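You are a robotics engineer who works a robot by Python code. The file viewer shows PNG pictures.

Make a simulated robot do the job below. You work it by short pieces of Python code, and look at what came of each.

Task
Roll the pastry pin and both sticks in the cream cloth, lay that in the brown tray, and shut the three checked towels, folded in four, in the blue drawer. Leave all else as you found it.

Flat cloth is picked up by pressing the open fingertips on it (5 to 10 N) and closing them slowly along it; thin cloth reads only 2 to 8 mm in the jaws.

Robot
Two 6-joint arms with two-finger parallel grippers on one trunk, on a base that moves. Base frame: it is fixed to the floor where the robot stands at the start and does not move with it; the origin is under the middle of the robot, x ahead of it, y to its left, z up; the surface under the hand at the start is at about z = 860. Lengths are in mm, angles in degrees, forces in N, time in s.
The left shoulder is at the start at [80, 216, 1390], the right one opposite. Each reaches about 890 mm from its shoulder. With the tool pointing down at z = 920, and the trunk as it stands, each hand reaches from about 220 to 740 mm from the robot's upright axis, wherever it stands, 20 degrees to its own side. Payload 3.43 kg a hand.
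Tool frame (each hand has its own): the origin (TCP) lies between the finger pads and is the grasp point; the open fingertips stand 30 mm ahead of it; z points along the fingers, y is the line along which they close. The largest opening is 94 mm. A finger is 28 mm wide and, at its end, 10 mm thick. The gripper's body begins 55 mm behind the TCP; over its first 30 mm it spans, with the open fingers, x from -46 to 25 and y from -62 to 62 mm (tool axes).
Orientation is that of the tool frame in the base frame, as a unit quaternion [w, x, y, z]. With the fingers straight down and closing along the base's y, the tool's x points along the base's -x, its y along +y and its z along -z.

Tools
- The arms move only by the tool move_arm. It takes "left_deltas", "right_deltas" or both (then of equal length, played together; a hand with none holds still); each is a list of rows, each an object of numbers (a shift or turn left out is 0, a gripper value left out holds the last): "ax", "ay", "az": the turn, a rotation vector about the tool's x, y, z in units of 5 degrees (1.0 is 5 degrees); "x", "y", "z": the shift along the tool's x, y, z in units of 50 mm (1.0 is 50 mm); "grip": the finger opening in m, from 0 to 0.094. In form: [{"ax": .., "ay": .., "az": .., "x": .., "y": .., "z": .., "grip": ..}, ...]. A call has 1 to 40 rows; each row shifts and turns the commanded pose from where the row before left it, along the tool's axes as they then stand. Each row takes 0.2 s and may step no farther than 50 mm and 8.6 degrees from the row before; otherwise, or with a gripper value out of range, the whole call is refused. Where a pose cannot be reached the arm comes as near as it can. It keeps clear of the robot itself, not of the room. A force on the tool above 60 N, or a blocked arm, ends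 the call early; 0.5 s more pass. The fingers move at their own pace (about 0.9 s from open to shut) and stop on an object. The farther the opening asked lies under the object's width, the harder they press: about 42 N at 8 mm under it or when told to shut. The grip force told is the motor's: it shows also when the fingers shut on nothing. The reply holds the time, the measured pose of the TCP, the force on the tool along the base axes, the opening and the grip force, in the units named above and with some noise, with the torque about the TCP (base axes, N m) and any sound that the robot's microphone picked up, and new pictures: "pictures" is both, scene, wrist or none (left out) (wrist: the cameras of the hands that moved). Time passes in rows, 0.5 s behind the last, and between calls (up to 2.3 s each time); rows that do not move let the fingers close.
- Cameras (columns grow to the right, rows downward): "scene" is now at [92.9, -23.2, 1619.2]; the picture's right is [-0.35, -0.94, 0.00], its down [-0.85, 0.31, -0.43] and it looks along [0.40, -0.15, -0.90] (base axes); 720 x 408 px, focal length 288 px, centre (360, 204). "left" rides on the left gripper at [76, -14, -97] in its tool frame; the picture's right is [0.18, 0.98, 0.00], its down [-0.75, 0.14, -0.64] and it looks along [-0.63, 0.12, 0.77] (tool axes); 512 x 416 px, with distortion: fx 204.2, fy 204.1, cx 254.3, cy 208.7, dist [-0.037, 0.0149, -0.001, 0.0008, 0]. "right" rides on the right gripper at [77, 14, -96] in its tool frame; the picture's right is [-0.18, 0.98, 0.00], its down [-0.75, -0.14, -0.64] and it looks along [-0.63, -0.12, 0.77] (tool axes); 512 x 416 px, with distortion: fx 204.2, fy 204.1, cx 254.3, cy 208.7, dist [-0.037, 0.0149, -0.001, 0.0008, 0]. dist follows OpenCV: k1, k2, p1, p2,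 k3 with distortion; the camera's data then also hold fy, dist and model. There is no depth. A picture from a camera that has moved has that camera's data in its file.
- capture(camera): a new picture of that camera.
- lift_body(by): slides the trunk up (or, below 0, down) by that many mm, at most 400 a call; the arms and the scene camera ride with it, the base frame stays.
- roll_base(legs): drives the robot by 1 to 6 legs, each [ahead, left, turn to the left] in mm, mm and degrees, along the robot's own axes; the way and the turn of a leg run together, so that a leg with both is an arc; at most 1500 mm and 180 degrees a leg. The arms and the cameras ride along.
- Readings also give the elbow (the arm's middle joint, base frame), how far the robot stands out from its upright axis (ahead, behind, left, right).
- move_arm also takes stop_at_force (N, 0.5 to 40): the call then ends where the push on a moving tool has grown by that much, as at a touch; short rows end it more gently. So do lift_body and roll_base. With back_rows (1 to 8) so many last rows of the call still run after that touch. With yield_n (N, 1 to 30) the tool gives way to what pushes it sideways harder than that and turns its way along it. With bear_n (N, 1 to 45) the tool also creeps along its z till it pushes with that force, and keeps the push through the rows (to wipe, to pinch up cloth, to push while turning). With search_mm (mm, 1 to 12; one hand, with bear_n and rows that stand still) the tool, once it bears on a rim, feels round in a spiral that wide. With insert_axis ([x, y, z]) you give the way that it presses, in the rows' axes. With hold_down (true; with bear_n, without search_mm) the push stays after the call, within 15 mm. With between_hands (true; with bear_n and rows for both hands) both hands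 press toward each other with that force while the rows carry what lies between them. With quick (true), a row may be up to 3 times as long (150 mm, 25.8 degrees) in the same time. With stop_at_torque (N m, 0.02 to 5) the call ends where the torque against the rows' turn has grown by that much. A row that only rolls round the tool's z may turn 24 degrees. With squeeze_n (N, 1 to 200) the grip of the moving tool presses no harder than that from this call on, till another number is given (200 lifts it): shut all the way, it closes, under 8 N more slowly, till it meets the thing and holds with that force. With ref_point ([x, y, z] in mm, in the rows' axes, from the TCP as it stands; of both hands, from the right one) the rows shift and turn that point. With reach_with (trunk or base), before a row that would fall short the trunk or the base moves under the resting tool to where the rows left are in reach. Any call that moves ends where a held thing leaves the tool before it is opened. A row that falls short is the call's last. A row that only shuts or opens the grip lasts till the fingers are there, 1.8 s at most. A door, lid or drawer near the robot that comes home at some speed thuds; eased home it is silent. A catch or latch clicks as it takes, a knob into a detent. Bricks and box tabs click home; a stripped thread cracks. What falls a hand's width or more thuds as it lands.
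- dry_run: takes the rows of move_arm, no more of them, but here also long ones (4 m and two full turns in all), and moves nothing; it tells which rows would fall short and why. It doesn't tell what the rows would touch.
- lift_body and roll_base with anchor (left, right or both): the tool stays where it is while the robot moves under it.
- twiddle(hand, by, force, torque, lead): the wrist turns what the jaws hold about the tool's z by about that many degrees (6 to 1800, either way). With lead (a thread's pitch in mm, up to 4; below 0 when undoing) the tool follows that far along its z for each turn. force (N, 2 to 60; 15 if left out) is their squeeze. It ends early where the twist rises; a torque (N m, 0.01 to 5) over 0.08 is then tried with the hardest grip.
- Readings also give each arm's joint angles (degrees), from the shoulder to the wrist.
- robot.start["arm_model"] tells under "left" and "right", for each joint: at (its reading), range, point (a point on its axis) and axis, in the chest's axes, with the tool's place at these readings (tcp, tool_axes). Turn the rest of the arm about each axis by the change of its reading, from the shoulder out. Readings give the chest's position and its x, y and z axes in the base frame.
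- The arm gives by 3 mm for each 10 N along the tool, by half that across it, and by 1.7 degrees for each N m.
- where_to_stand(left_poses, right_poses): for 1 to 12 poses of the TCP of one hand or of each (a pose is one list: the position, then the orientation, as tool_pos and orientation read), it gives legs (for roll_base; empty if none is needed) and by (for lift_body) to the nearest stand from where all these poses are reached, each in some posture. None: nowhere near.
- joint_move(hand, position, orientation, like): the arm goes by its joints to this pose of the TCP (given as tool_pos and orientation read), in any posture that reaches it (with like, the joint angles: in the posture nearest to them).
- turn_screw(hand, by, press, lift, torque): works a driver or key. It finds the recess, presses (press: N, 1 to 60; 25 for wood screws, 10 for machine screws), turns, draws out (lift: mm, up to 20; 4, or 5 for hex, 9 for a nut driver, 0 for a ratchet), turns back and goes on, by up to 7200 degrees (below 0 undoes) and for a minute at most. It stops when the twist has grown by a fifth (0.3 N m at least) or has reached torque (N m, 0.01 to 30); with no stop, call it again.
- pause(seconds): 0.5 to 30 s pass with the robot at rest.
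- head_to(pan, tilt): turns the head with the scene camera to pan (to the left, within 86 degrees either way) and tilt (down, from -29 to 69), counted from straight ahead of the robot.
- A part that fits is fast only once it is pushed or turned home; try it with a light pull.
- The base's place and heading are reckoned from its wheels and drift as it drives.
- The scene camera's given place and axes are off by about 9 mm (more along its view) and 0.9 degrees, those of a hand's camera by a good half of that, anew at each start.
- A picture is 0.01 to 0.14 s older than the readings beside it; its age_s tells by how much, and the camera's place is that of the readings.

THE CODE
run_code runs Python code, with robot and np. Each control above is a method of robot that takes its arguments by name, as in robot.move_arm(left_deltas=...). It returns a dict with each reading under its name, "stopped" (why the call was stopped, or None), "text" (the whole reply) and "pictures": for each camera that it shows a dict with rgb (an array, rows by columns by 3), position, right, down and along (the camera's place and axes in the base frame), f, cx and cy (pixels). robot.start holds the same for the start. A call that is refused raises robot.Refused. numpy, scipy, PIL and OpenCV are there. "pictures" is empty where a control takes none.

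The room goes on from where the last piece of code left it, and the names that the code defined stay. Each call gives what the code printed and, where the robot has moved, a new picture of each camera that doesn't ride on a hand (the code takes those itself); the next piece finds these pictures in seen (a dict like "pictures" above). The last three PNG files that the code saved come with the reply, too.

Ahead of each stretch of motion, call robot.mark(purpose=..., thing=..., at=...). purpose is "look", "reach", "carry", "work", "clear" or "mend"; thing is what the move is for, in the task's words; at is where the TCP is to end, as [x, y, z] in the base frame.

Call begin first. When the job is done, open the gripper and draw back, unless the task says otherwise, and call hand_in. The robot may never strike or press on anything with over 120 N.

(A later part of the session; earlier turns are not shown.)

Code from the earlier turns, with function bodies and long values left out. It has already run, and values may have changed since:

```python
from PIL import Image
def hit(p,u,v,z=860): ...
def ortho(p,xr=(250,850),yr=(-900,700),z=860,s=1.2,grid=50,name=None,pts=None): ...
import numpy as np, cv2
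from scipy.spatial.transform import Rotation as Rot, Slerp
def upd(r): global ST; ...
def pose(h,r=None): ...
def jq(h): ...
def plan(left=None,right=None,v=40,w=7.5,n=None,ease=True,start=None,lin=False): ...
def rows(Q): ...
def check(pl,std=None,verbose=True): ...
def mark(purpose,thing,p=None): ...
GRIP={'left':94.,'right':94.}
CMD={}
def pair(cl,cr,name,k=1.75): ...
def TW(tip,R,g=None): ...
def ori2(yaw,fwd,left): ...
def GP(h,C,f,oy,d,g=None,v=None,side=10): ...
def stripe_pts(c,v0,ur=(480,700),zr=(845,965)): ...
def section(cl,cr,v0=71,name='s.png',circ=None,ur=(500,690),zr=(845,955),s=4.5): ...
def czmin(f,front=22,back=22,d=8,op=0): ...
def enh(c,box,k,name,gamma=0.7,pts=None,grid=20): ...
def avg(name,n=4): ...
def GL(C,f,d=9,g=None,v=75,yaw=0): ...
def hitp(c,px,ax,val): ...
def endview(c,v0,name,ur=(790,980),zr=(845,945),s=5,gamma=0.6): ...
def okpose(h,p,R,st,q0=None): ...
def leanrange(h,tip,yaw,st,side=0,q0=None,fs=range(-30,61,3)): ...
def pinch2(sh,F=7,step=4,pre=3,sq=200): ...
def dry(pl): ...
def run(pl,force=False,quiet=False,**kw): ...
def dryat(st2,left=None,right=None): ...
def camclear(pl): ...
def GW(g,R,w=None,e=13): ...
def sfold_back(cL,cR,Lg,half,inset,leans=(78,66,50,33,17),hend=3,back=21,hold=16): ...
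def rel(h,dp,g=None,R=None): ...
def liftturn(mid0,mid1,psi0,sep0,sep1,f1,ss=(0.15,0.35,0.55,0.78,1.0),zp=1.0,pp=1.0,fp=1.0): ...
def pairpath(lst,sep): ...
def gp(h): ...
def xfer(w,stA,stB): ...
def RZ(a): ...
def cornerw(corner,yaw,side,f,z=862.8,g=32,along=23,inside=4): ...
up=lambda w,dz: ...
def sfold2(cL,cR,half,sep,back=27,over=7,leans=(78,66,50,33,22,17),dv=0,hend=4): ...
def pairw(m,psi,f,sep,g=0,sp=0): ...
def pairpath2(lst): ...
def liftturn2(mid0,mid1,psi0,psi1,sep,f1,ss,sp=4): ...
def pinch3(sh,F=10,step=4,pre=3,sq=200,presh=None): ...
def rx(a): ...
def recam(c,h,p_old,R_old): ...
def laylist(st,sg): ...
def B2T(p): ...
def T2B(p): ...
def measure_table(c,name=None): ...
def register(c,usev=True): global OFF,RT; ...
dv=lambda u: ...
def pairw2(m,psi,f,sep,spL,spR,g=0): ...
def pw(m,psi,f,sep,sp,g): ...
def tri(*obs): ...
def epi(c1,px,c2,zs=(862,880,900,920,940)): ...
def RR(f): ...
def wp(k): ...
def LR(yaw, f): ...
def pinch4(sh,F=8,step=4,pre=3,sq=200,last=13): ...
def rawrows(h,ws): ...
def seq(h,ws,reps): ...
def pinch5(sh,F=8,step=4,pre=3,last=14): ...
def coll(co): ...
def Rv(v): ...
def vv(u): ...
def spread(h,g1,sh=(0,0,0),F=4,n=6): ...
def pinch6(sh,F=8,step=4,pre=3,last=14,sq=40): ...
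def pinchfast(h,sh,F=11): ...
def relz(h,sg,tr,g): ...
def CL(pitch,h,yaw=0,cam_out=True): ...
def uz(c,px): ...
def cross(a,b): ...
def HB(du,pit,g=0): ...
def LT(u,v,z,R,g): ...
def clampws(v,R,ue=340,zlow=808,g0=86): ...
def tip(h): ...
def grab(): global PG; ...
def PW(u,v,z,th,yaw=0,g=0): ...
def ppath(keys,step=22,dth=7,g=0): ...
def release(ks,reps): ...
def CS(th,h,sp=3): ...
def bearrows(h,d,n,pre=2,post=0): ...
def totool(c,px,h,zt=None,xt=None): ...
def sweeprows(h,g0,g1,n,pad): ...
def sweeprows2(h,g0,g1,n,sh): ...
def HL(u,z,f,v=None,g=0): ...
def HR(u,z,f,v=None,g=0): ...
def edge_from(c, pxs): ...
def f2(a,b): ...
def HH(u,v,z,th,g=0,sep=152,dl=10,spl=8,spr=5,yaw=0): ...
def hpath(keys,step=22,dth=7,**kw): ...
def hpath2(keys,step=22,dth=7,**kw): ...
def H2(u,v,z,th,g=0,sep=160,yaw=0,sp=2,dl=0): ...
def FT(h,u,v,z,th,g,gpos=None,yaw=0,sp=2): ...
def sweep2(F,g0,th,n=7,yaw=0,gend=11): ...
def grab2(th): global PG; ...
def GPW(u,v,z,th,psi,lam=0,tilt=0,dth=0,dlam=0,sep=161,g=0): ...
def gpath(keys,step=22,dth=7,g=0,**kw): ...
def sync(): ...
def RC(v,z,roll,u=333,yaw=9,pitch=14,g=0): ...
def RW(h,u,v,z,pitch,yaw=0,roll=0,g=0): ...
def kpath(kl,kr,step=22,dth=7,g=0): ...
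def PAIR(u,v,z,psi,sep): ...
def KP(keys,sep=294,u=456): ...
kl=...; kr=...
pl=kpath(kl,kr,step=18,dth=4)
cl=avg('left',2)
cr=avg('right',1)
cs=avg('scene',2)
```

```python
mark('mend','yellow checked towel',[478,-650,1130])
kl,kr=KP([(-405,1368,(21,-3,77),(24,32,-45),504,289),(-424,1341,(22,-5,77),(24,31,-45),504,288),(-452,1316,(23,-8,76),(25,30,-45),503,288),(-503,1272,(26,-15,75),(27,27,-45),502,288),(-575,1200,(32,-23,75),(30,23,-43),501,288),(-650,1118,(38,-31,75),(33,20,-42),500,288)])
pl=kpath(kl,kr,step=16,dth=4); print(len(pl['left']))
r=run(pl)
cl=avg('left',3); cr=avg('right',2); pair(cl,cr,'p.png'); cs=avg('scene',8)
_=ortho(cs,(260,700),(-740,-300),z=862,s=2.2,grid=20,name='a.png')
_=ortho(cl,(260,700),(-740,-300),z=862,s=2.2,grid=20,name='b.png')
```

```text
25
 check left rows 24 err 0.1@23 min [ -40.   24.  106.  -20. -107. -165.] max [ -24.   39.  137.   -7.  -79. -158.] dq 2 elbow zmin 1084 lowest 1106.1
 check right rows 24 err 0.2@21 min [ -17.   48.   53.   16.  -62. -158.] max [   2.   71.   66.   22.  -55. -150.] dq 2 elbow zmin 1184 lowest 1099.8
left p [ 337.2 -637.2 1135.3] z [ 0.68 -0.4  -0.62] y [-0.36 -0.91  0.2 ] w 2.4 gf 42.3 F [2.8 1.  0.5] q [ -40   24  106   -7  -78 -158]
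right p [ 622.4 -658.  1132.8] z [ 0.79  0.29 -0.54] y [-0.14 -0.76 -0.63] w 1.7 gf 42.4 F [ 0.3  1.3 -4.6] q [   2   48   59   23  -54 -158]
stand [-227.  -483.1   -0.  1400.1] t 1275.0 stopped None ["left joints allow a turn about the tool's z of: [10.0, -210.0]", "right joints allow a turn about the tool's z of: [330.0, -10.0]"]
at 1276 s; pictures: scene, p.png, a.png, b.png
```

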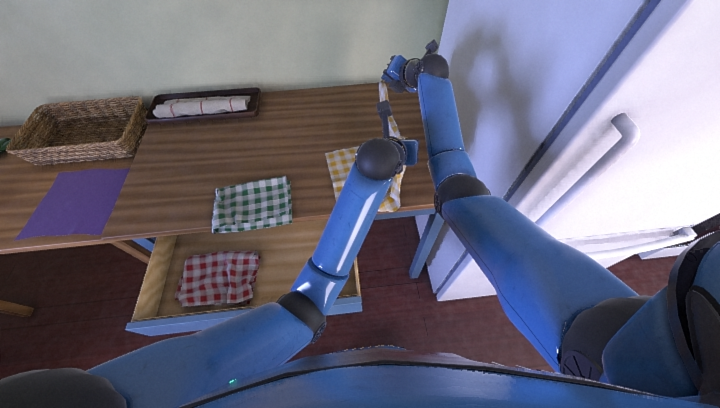

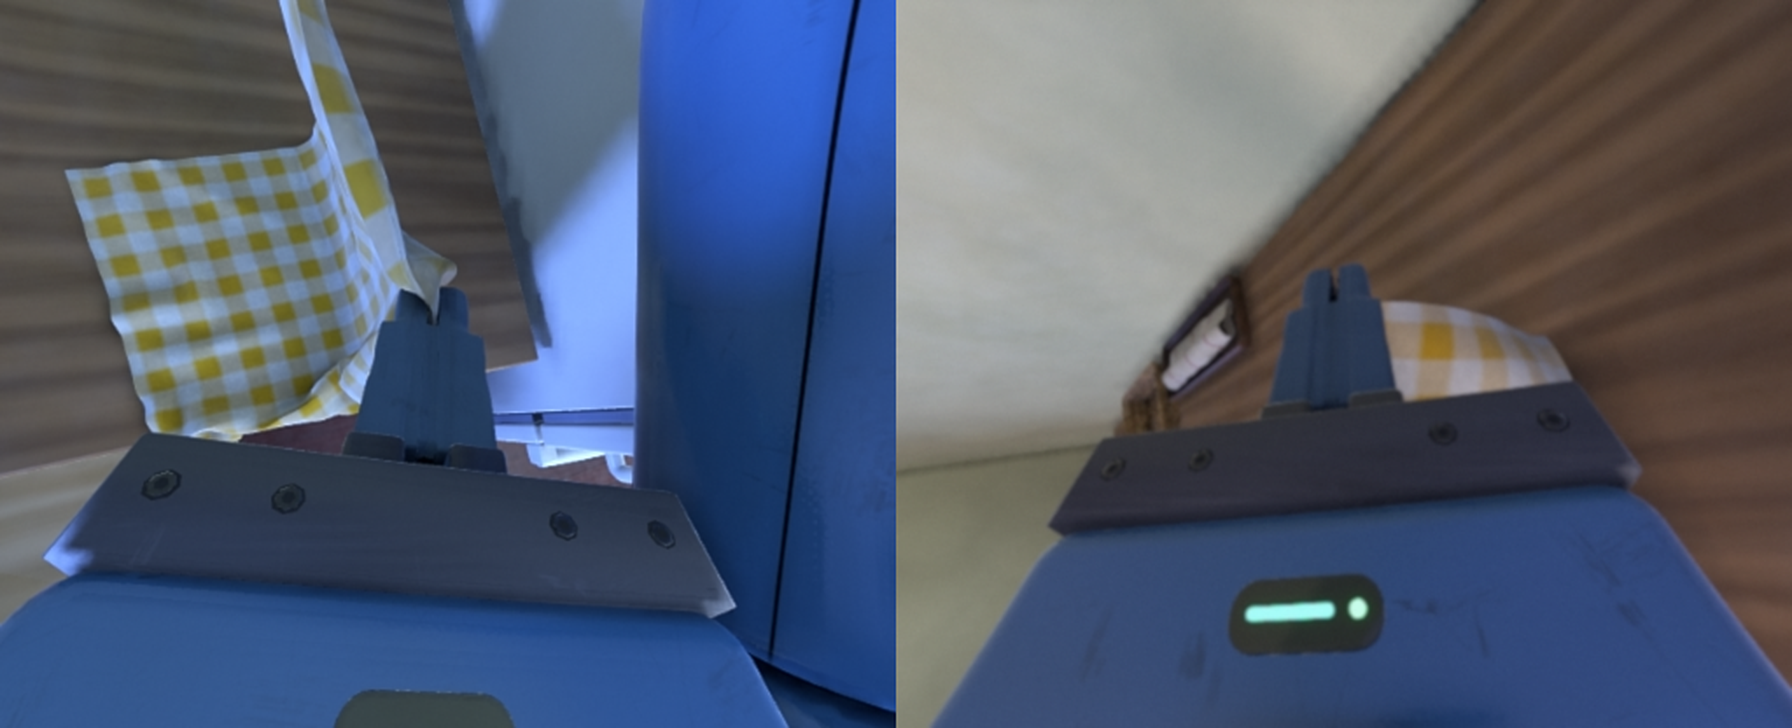

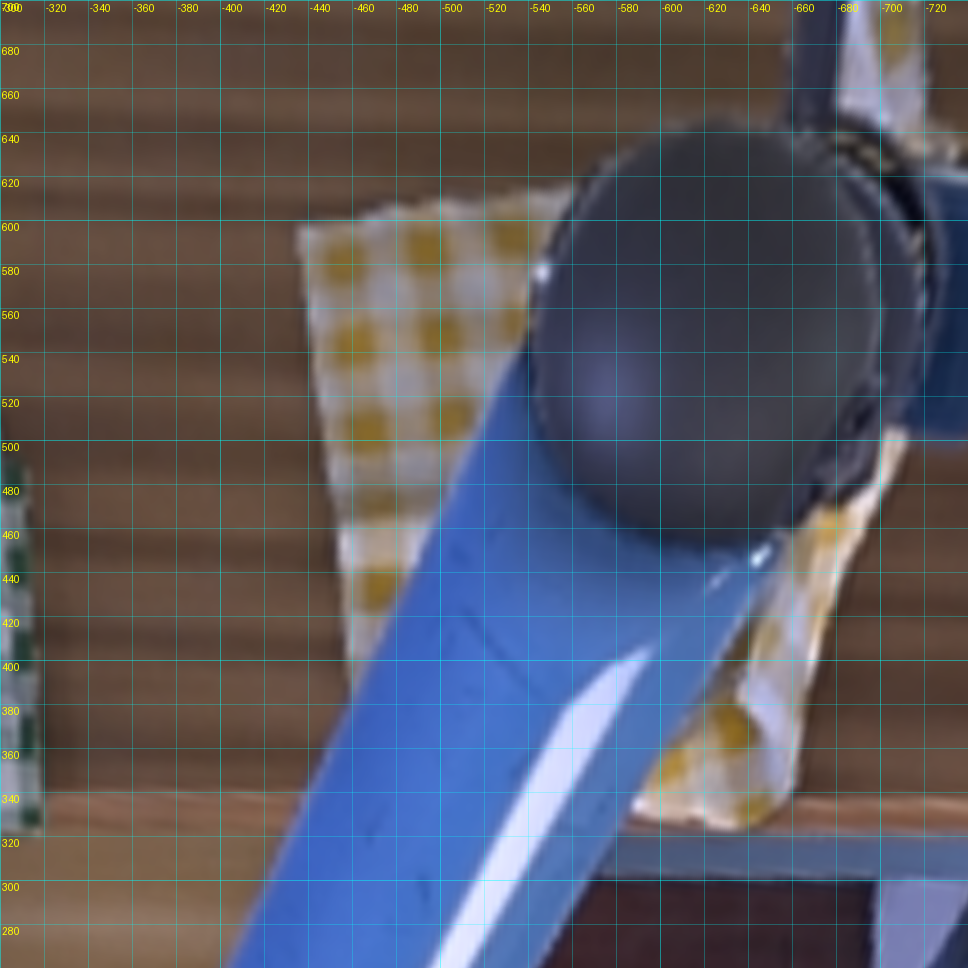

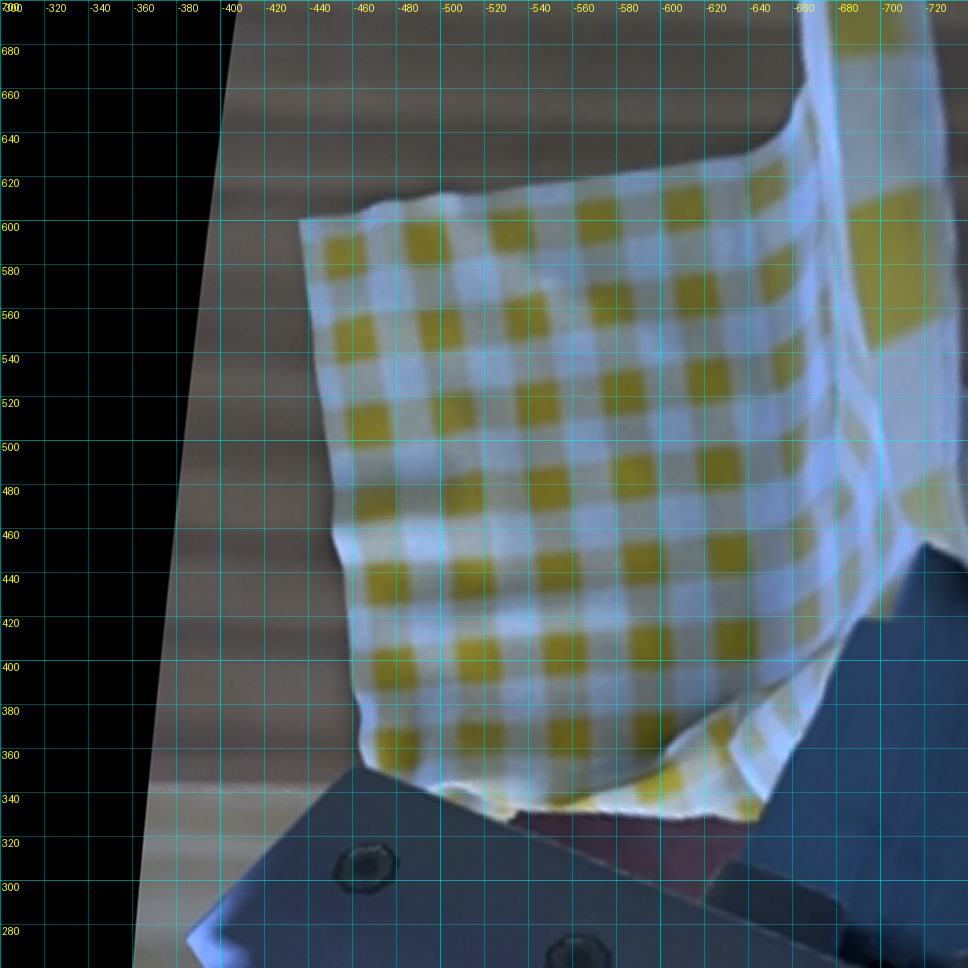

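```python
def LO(th,lam,dy=0): return RZ(-90+dy)@Rot.from_euler('y',th,degrees=True).as_matrix()@CL(0,'left',lam)
print(np.round(LO(62,14),2))
tl=CMD['left'][0]+30*CMD['left'][1][:,2]; tr_=CMD['right'][0]+30*CMD['right'][1][:,2]; print(tl,tr_)
mark('mend','yellow checked towel',[345,-645,1125])
pl=plan(left=[TW(tl+[-4,-8,-14],LO(62,13,7),0)],right=[RW('right',*(tr_+[-6,0,-14]),34,24,-42)],v=14,w=5)
r=run(pl)
cl=avg('left',3); cr=avg('right',2); pair(cl,cr,'p.png'); cs=avg('scene',8)
_=ortho(cs,(260,700),(-740,-300),z=862,s=2.2,grid=20,name='a.png')
_=ortho(cl,(260,700),(-740,-300),z=862,s=2.2,grid=20,name='b.png')
```

```text
[[ 0.97  0.    0.24]
 [ 0.11 -0.88 -0.46]
 [ 0.21  0.47 -0.86]]
[ 356. -650. 1118.] [ 644. -650. 1118.]
 check left rows 10 err 0.1@1 min [ -40.   24.   91.   -7. -100. -158.] max [ -34.   38.  106.   12.  -79. -131.] dq 3 elbow zmin 1085 lowest 1096.7
 check right rows 10 err 0.0@3 min [   2.   48.   58.   23.  -56. -164.] max [   3.   48.   59.   27.  -54. -158.] dq 1 elbow zmin 1183 lowest 1087.8
left p [ 343.  -645.4 1130.5] z [ 0.28 -0.43 -0.86] y [ 0.1  -0.88  0.47] w 2.4 gf 42.2 F [ 1.3  0.8 -2. ] q [ -34   38   91   12 -100 -131]
right p [ 615.6 -660.2 1121.3] z [ 0.75  0.34 -0.56] y [-0.11 -0.78 -0.61] w 1.7 gf 41.5 F [-0.8  0.8 -3.9] q [   3   48   58   27  -57 -163]
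stand [-227.  -483.3   -0.  1400.1] t 1278.2 stopped None ["left joints allow a turn about the tool's z of: [40.0, -300.0]", "right joints allow a turn about the tool's z of: [330.0, -10.0]"]
at 1279 s; pictures: scene, p.png, a.png, b.png
```

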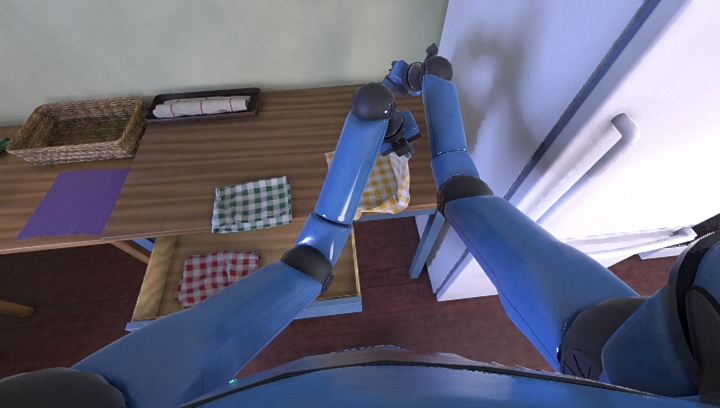

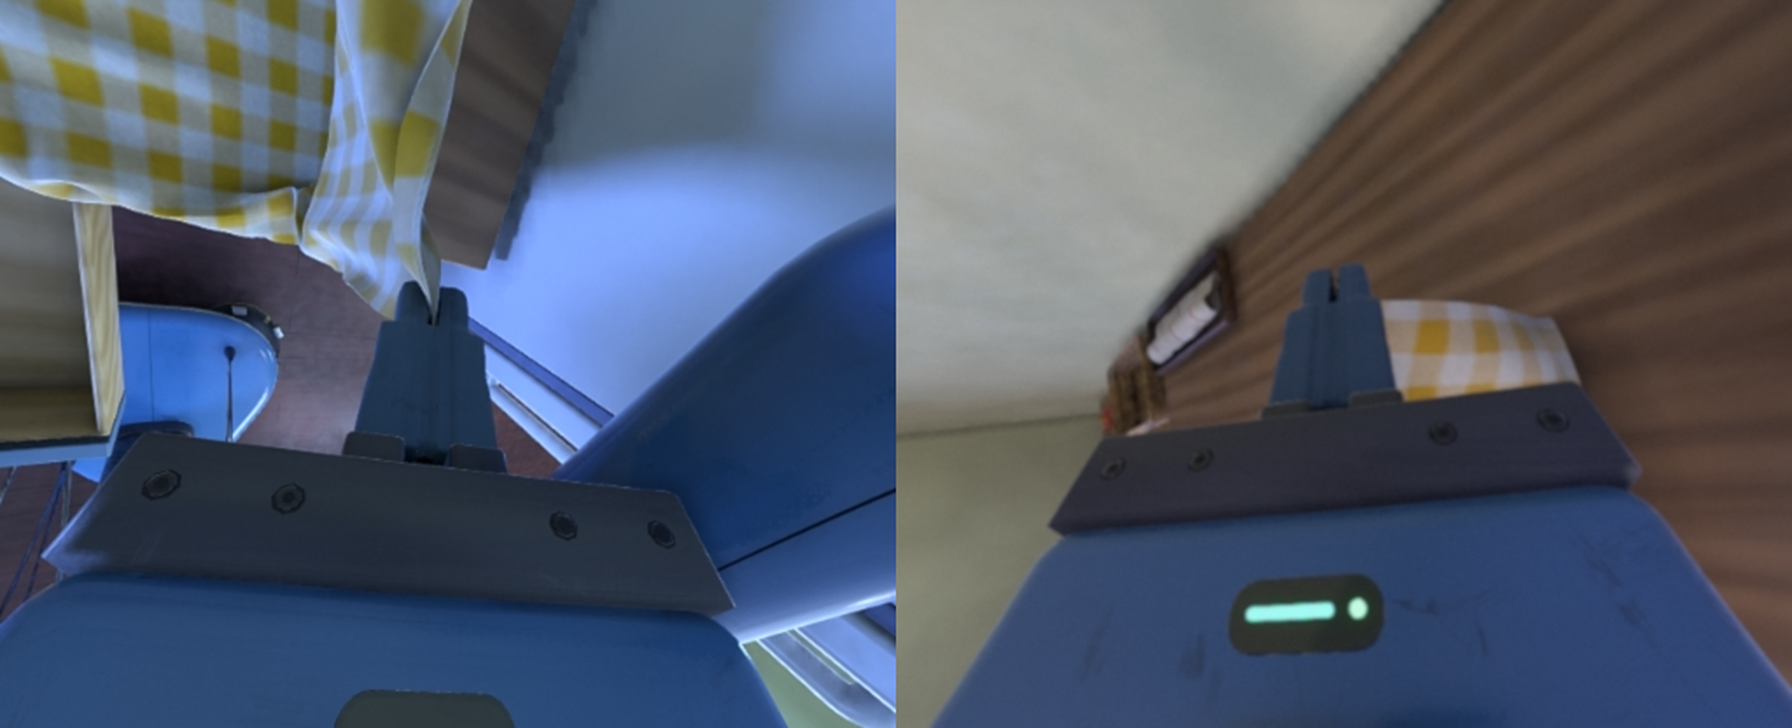

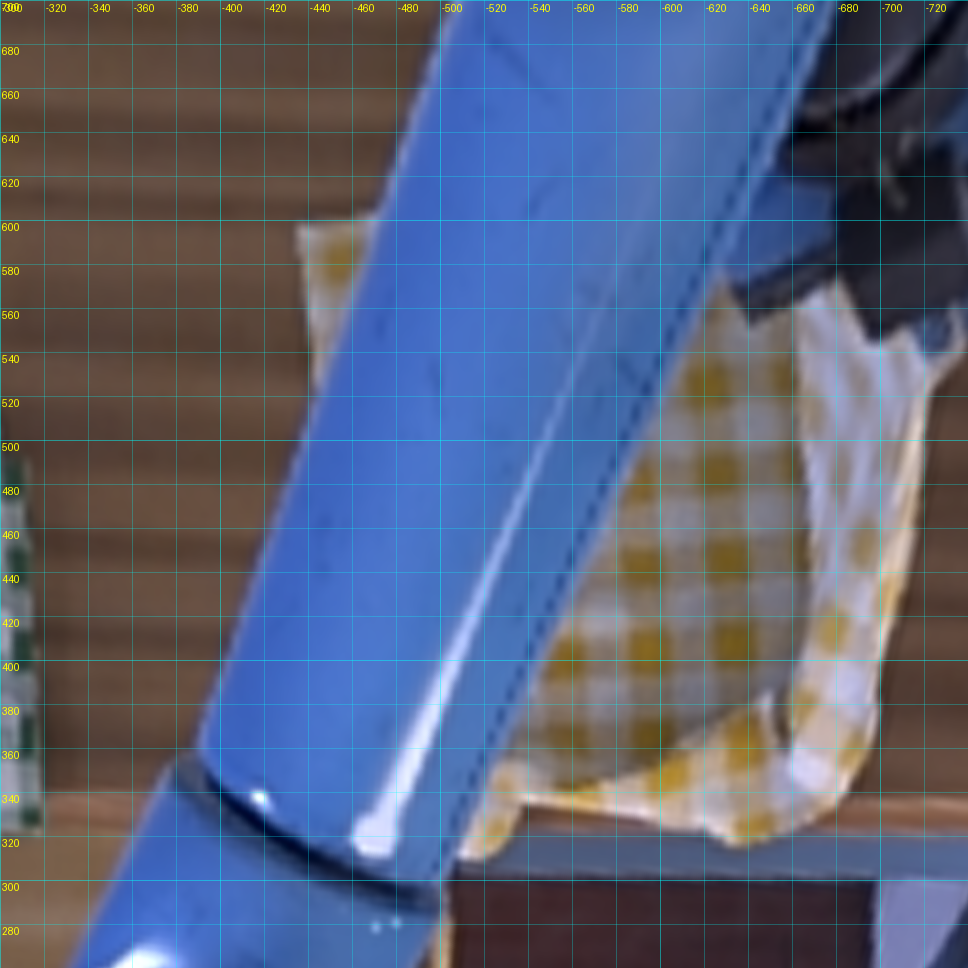

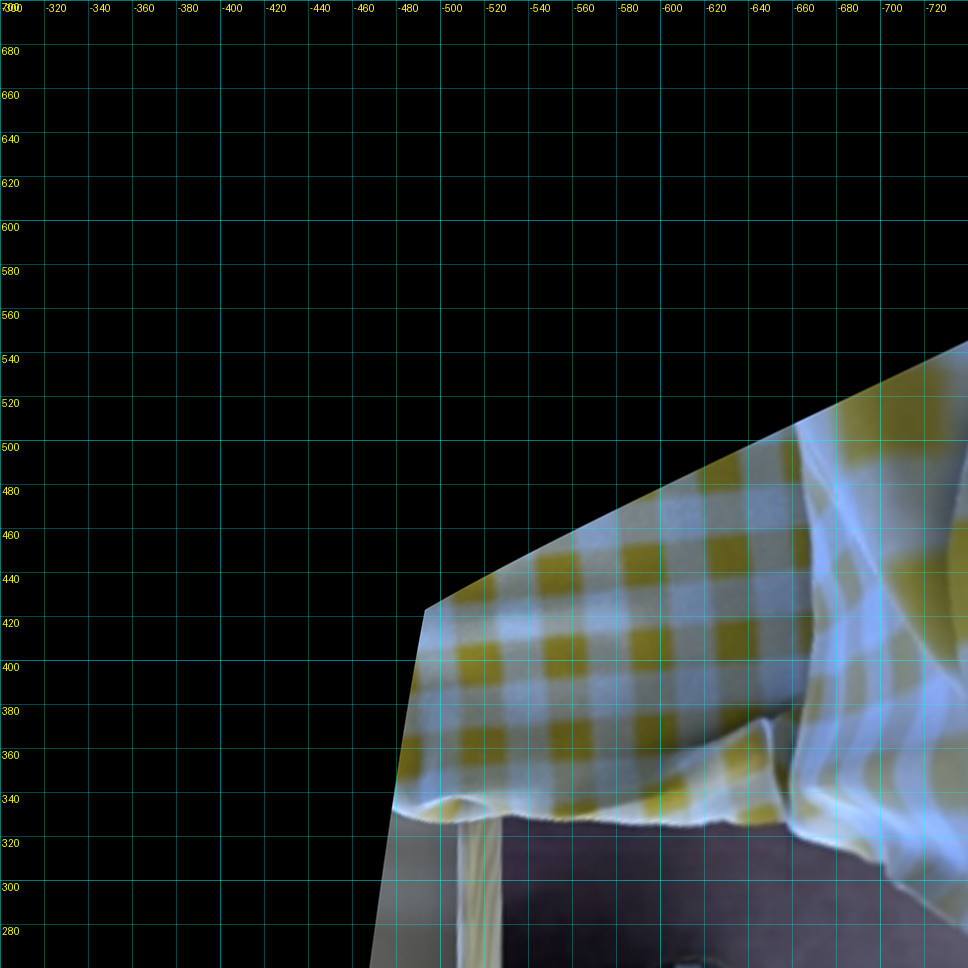

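```python
def tpath(kl,kr,step=18,dth=6,g=0):
    """keys: (tip,R); starts from the commanded pose"""
    from scipy.interpolate import PchipInterpolator
    KK={}; L=0
    for h,ks in (('left',kl),('right',kr)):
        p,R=CMD[h]; ks=[(p+30*R[:,2],R)]+list(ks); Rm=ks[len(ks)//2][1]
        K=np.array([[*t,*Rot.from_matrix(Rm.T@Rk).as_rotvec(degrees=True)] for t,Rk in ks],float); KK[h]=(K,Rm); d=np.diff(K,axis=0)
        L=np.maximum(L,np.maximum(np.linalg.norm(d[:,:3],axis=1)/step,np.linalg.norm(d[:,3:],axis=1)/dth))
    s=np.r_[0,np.cumsum(np.maximum(L,1e-3))]; n=int(np.ceil(s[-1]))+2
    vel=np.minimum(1,np.minimum((np.arange(n)+1)/3.0,(n-np.arange(n))/3.0)); t=np.r_[0,np.cumsum(vel)]/vel.sum()
    o={}
    for h,(K,Rm) in KK.items():
        P=PchipInterpolator(s,K)(t*s[-1]); o[h]=[(*pose(h)[:2],GRIP[h])]+[tuple(TW(p[:3],Rm@Rot.from_rotvec(p[3:],degrees=True).as_matrix(),g)) for p in P[1:]]
    return o
def RO(pitch,yaw,roll): return CL(pitch,'right',yaw)@Rot.from_euler('z',roll,degrees=True).as_matrix()
def K2(keys,sep=288):
    return [(np.array([u,v,z],float),LO(*ol)) for u,v,z,ol,orr in keys],[(np.array([u+sep,v,z],float),RO(*orr)) for u,v,z,ol,orr in keys]
kl,kr=K2([(356,-598,1200,(42,16),(30,24,-43)),(358,-520,1300,(25,18),(27,27,-45)),(358,-460,1368,(15,20),(24,31,-45)),(358,-410,1366,(14,20),(24,32,-45))])
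pl=tpath(kl,kr); print(len(pl['left']))
d=robot.dry_run(**{h+'_deltas':rows(Q) for h,Q in pl.items()}); print(d['text'][:900]); check(pl)
```

```text
25
every row is in reach
 check left rows 24 err 0.2@23 min [ -34.   35.   91.   12. -101. -133.] max [  10.   41.  116.   75.  -96. -118.] dq 4 elbow zmin 1126 lowest 1097.4
 check right rows 24 err 0.2@4 min [ -16.   48.   55.   17.  -66. -163.] max [   3.   70.   67.   27.  -56. -150.] dq 2 elbow zmin 1184 lowest 1088.8
at 1279 s; pictures: scene
```

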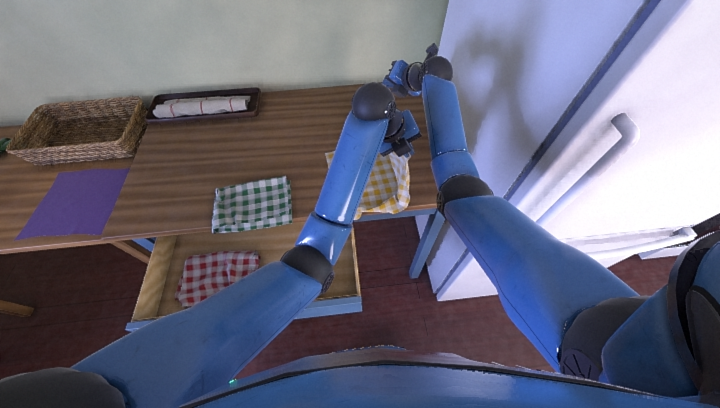

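```python
kl,kr=K2([(350,-598,1200,(42,16),(30,24,-43)),(347,-520,1300,(25,18),(27,27,-45)),(344,-460,1368,(15,18),(24,31,-45)),(342,-410,1366,(14,17),(24,32,-45))])
pl=tpath(kl,kr)
mark('mend','yellow checked towel',[465,-410,1375])
r=run(pl)
upd(robot.pause(seconds=1.5))
cl=avg('left',2); cr=avg('right',1); cs=avg('scene',2); pair(cl,cr,'p.png'); _=enh(cs,(230,30,450,250),4,'c.png',0.9)
```

```text
check left rows 24 err 0.1@1 min [ -34.   35.   91.   12. -101. -132.] max [  10.   40.  117.   78.  -97. -117.] dq 4 elbow zmin 1124 lowest 1097.4
 check right rows 24 err 0.2@11 min [ -16.   48.   58.   16.  -68. -163.] max [   3.   67.   70.   27.  -57. -149.] dq 2 elbow zmin 1183 lowest 1088.8
left p [ 333.5 -380.9 1371.6] z [ 0.3  -0.93 -0.22] y [ 0.   -0.24  0.97] w 2.4 gf 42.9 F [ 1.5  0.4 -2.4] q [  10   40  116   78  -99 -119]
right p [ 605.5 -423.6 1377.4] z [ 0.78  0.48 -0.41] y [ 0.13 -0.75 -0.65] w 1.7 gf 41.9 F [-0.4 -2.8 -4.6] q [ -17   67   62   15  -64 -148]
stand [-227.  -482.9   -0.  1400.1] t 1284.0 stopped None ["left joints allow a turn about the tool's z of: [50.0, -290.0]", "right joints allow a turn about the tool's z of: [320.0, -20.0]"]
at 1286 s; pictures: scene, p.png, c.png
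```

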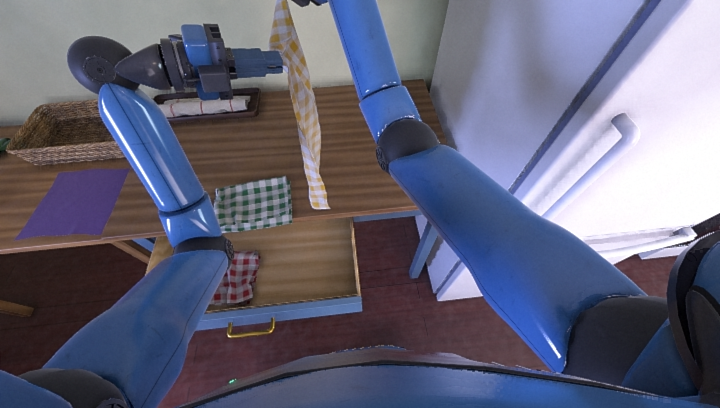

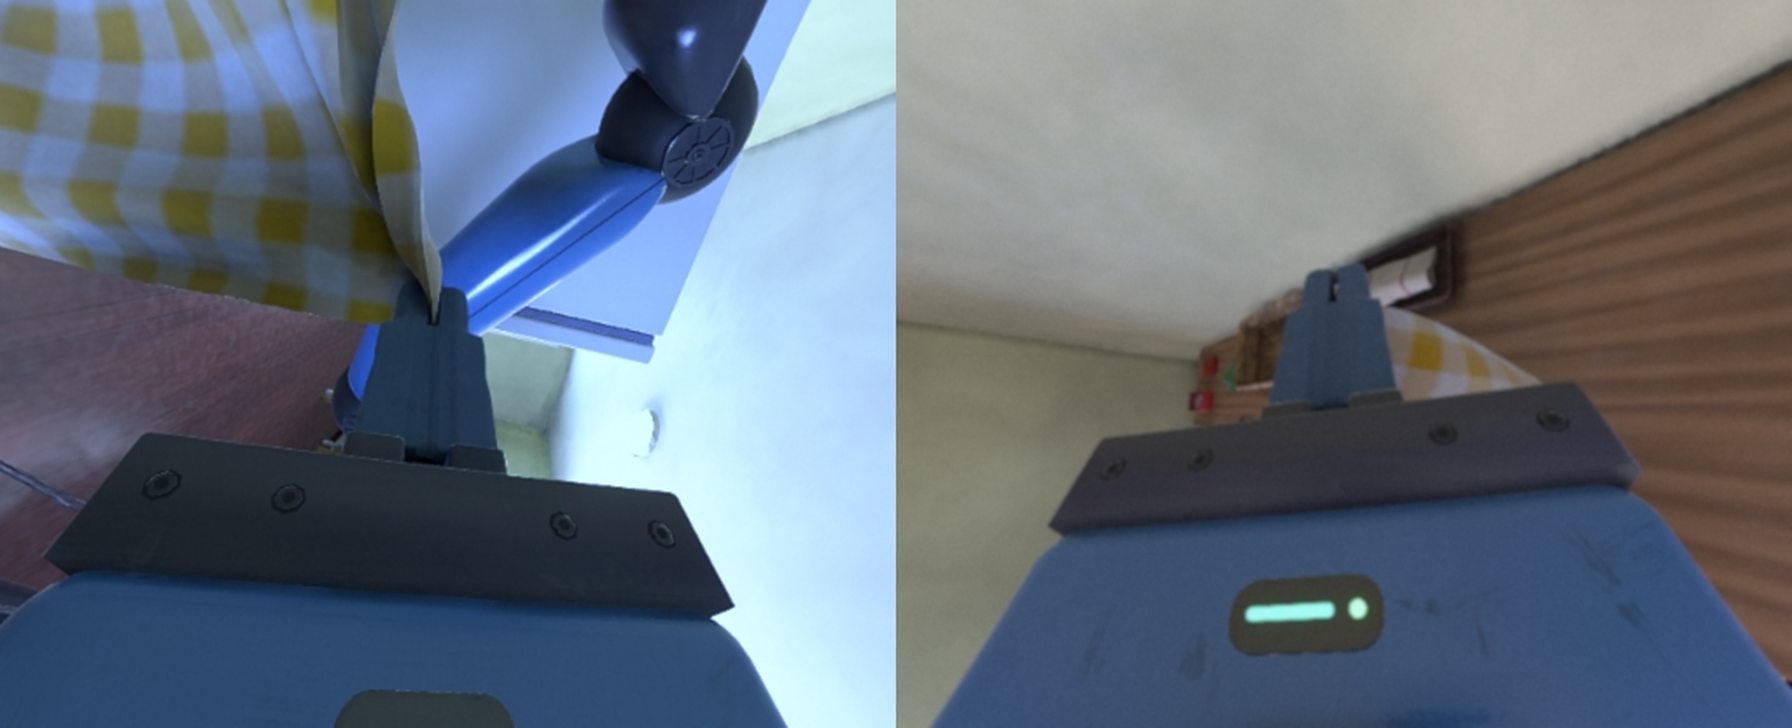

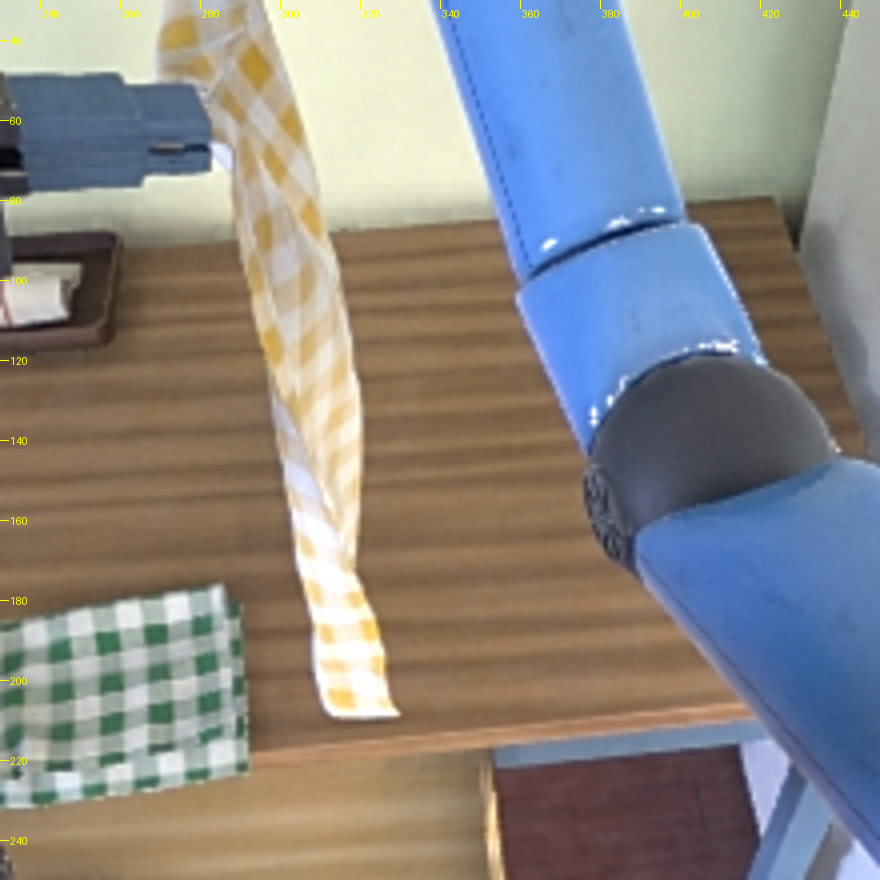

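```python
ims=[]
for i in range(4):
    c=avg('scene',2); ims.append(c['rgb'][20:230,260:360])
Image.fromarray(np.hstack(ims)).resize((1600,840),Image.LANCZOS).save('a.png')
cs=c
for z in (885,895): print([hit(cs,*p,z).round().tolist() for p in ((329.5,208.5),(311,208),(308,193))])
```

```text
[[347.0, -438.0, 885.0], [356.0, -382.0, 885.0], [414.0, -374.0, 885.0]]
[[341.0, -439.0, 895.0], [350.0, -383.0, 895.0], [406.0, -375.0, 895.0]]
at 1286 s; pictures: a.png
```

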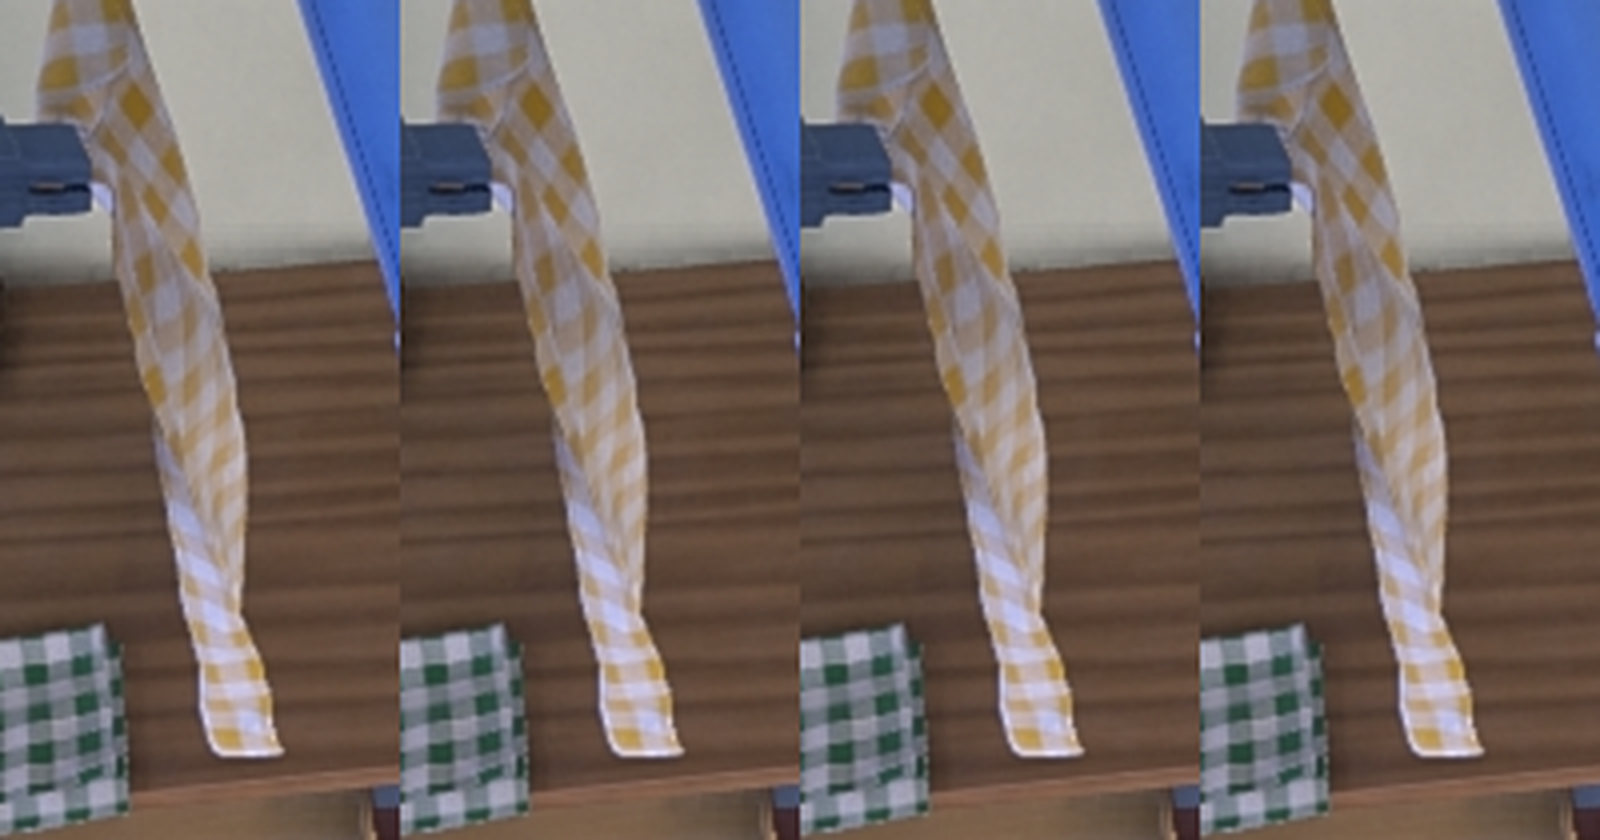

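```python
kl,kr=K2([(342,-427,1340,(16,16),(24,31,-45)),(345,-455,1315,(19,15),(25,30,-45)),(348,-505,1271,(26,13),(27,27,-45)),(350,-577,1199,(38,11),(30,24,-43)),(350,-654,1114,(52,10),(33,22,-42))])
pl=tpath(kl,kr,step=16,dth=4)
mark('mend','yellow checked towel',[478,-650,1130])
r=run(pl)
cl=avg('left',3); cr=avg('right',2); pair(cl,cr,'p.png'); cs=avg('scene',8)
_=ortho(cs,(260,700),(-740,-300),z=862,s=2.2,grid=20,name='a.png')
_=ortho(cl,(260,700),(-740,-300),z=862,s=2.2,grid=20,name='b.png')
```

```text
check left rows 24 err 0.1@2 min [ -28.   35.   92.   27. -102. -137.] max [  10.   40.  116.   78.  -98. -119.] dq 3 elbow zmin 1123 lowest 1106.1
 check right rows 24 err 0.2@19 min [ -17.   47.   61.   15.  -64. -161.] max [   3.   67.   69.   25.  -56. -148.] dq 2 elbow zmin 1179 lowest 1095.8
left p [ 342.7 -635.7 1136.7] z [ 0.17 -0.61 -0.78] y [-0.   -0.79  0.62] w 2.4 gf 41.6 F [-0.5  0.6  0.3] q [ -28   36   92   27  -98 -137]
right p [ 616.  -664.1 1130.8] z [ 0.78  0.32 -0.54] y [-0.12 -0.77 -0.62] w 1.7 gf 42.2 F [-0.2  0.8 -5.4] q [   3   47   61   25  -56 -161]
stand [-227.1 -483.4   -0.  1400.1] t 1291.1 stopped None ["left joints allow a turn about the tool's z of: [30.0, -310.0]", "right joints allow a turn about the tool's z of: [330.0, -10.0]"]
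at 1291 s; pictures: scene, p.png, a.png, b.png
```

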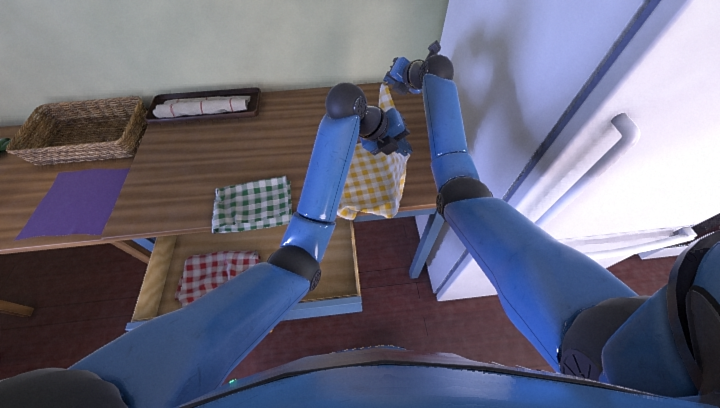

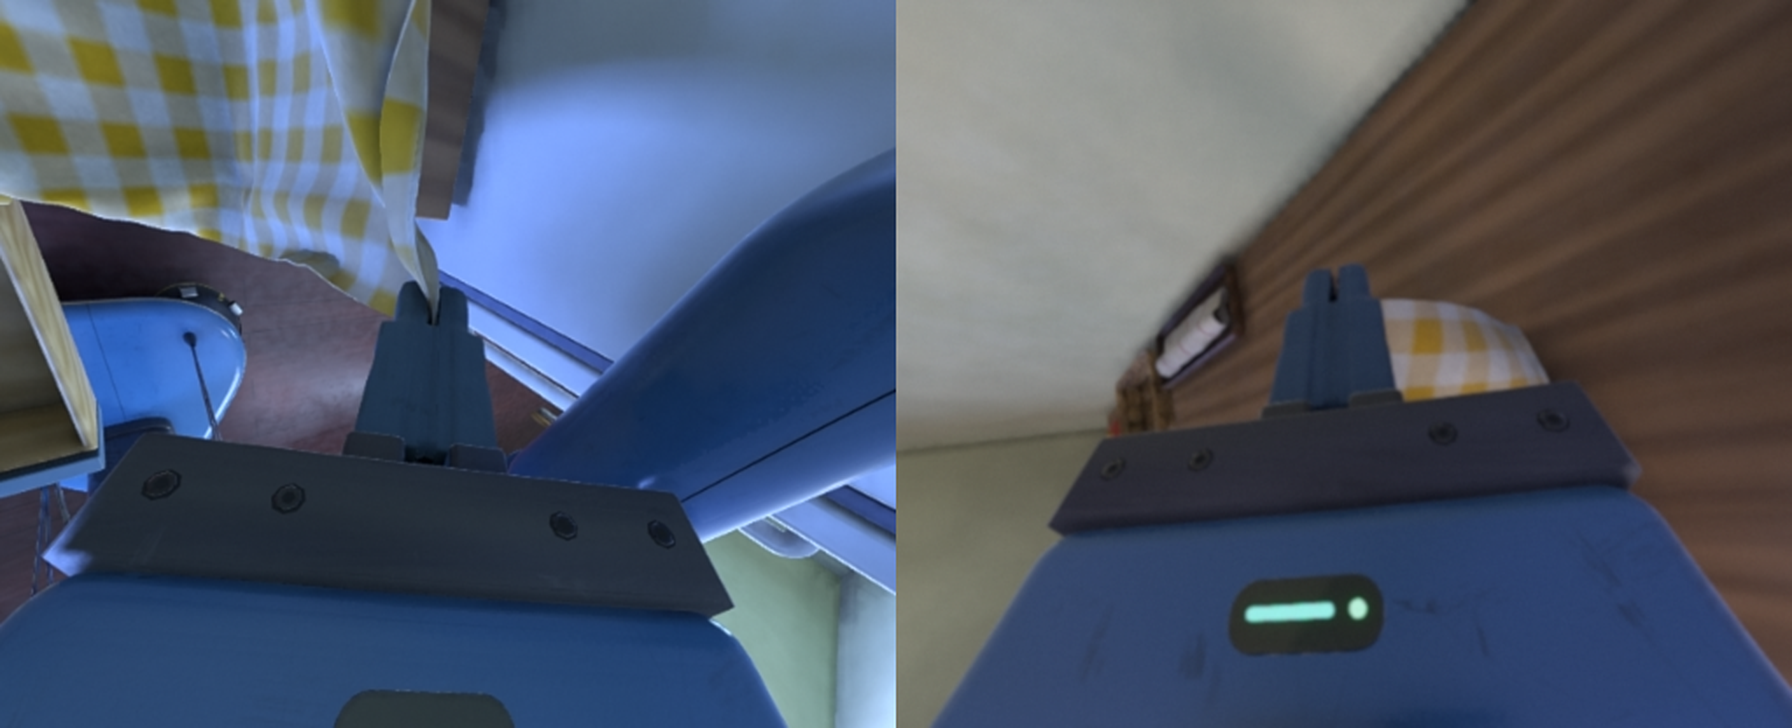

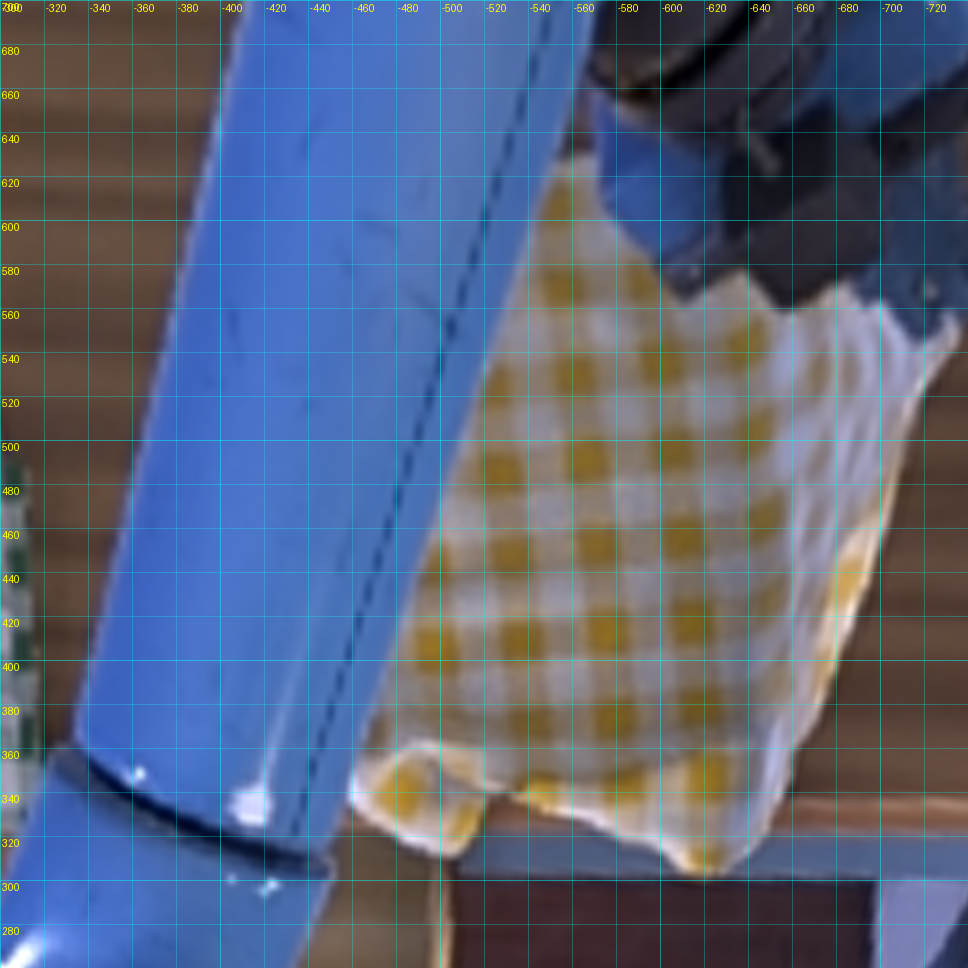

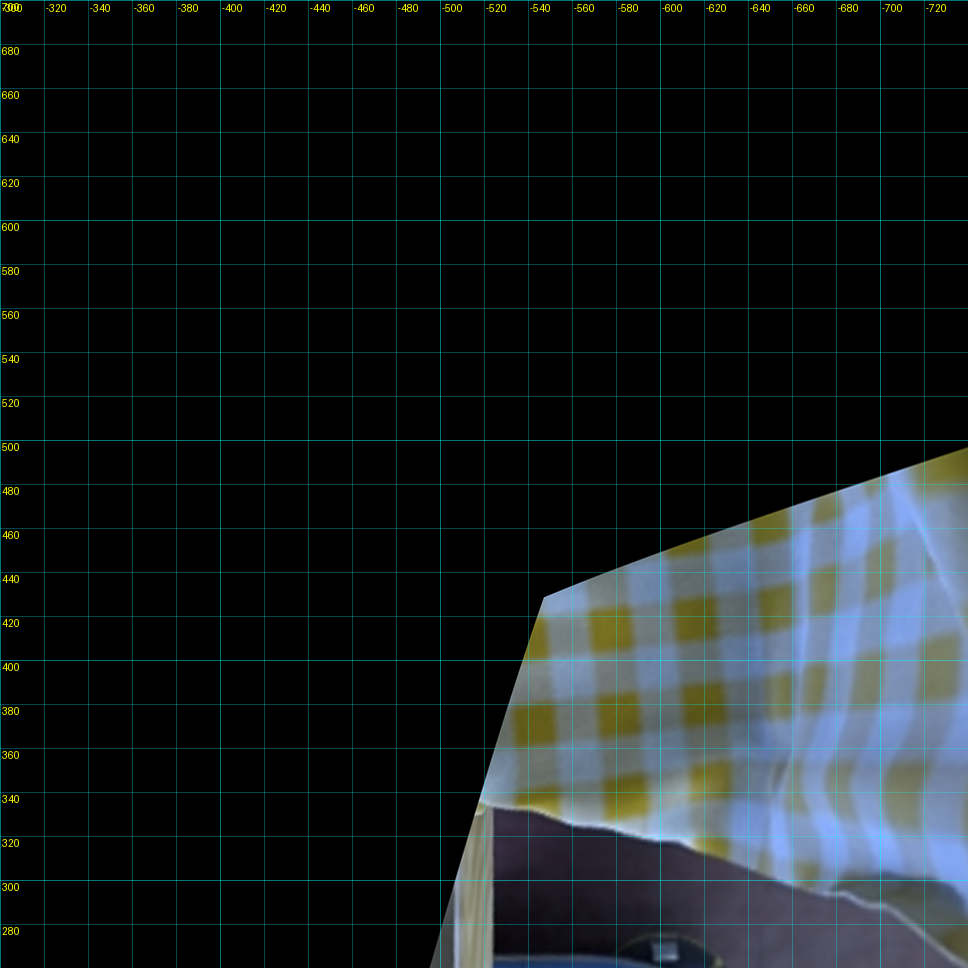

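```python
kl=[(np.array([357,-705,1108.]),LO(46,10)),(np.array([364,-752,1098.]),LO(40,10))]
kr=[(np.array([645,-714,1114.]),RO(33,13,-42)),(np.array([650,-772,1110.]),RO(33,5,-42))]
pl=tpath(kl,kr,step=11,dth=4)
mark('mend','yellow checked towel',[490,-755,1120])
r=run(pl,stop_at_force=12)
cl=avg('left',3); cr=avg('right',2); pair(cl,cr,'p.png'); cs=avg('scene',8)
_=ortho(cs,(260,700),(-820,-380),z=862,s=2.2,grid=20,name='a.png')
```

```text
check left rows 13 err 0.2@11 min [ -33.   36.   76.   27.  -98. -138.] max [ -28.   39.   92.   34.  -77. -137.] dq 2 elbow zmin 1129 lowest 1088.9
 check right rows 13 err 0.1@11 min [   3.   47.   59.   15.  -56. -161.] max [   9.   48.   61.   25.  -51. -149.] dq 1 elbow zmin 1179 lowest 1091.8
left p [ 358.3 -728.7 1116.8] z [ 0.17 -0.75 -0.63] y [ 0.   -0.64  0.77] w 2.4 gf 42.1 F [-0.5  0.6  0. ] q [ -33   40   76   34  -77 -138]
right p [ 624.4 -773.9 1126.5] z [ 0.83  0.08 -0.55] y [-0.35 -0.7  -0.62] w 1.7 gf 42.1 F [-1.1  0.9 -4.8] q [   8   48   59   15  -52 -149]
stand [-227.2 -483.2   -0.  1400.1] t 1296.5 stopped None ["left joints allow a turn about the tool's z of: [30.0, -310.0]", "right joints allow a turn about the tool's z of: [320.0, -20.0]"]
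at 1297 s; pictures: scene, p.png, a.png
```

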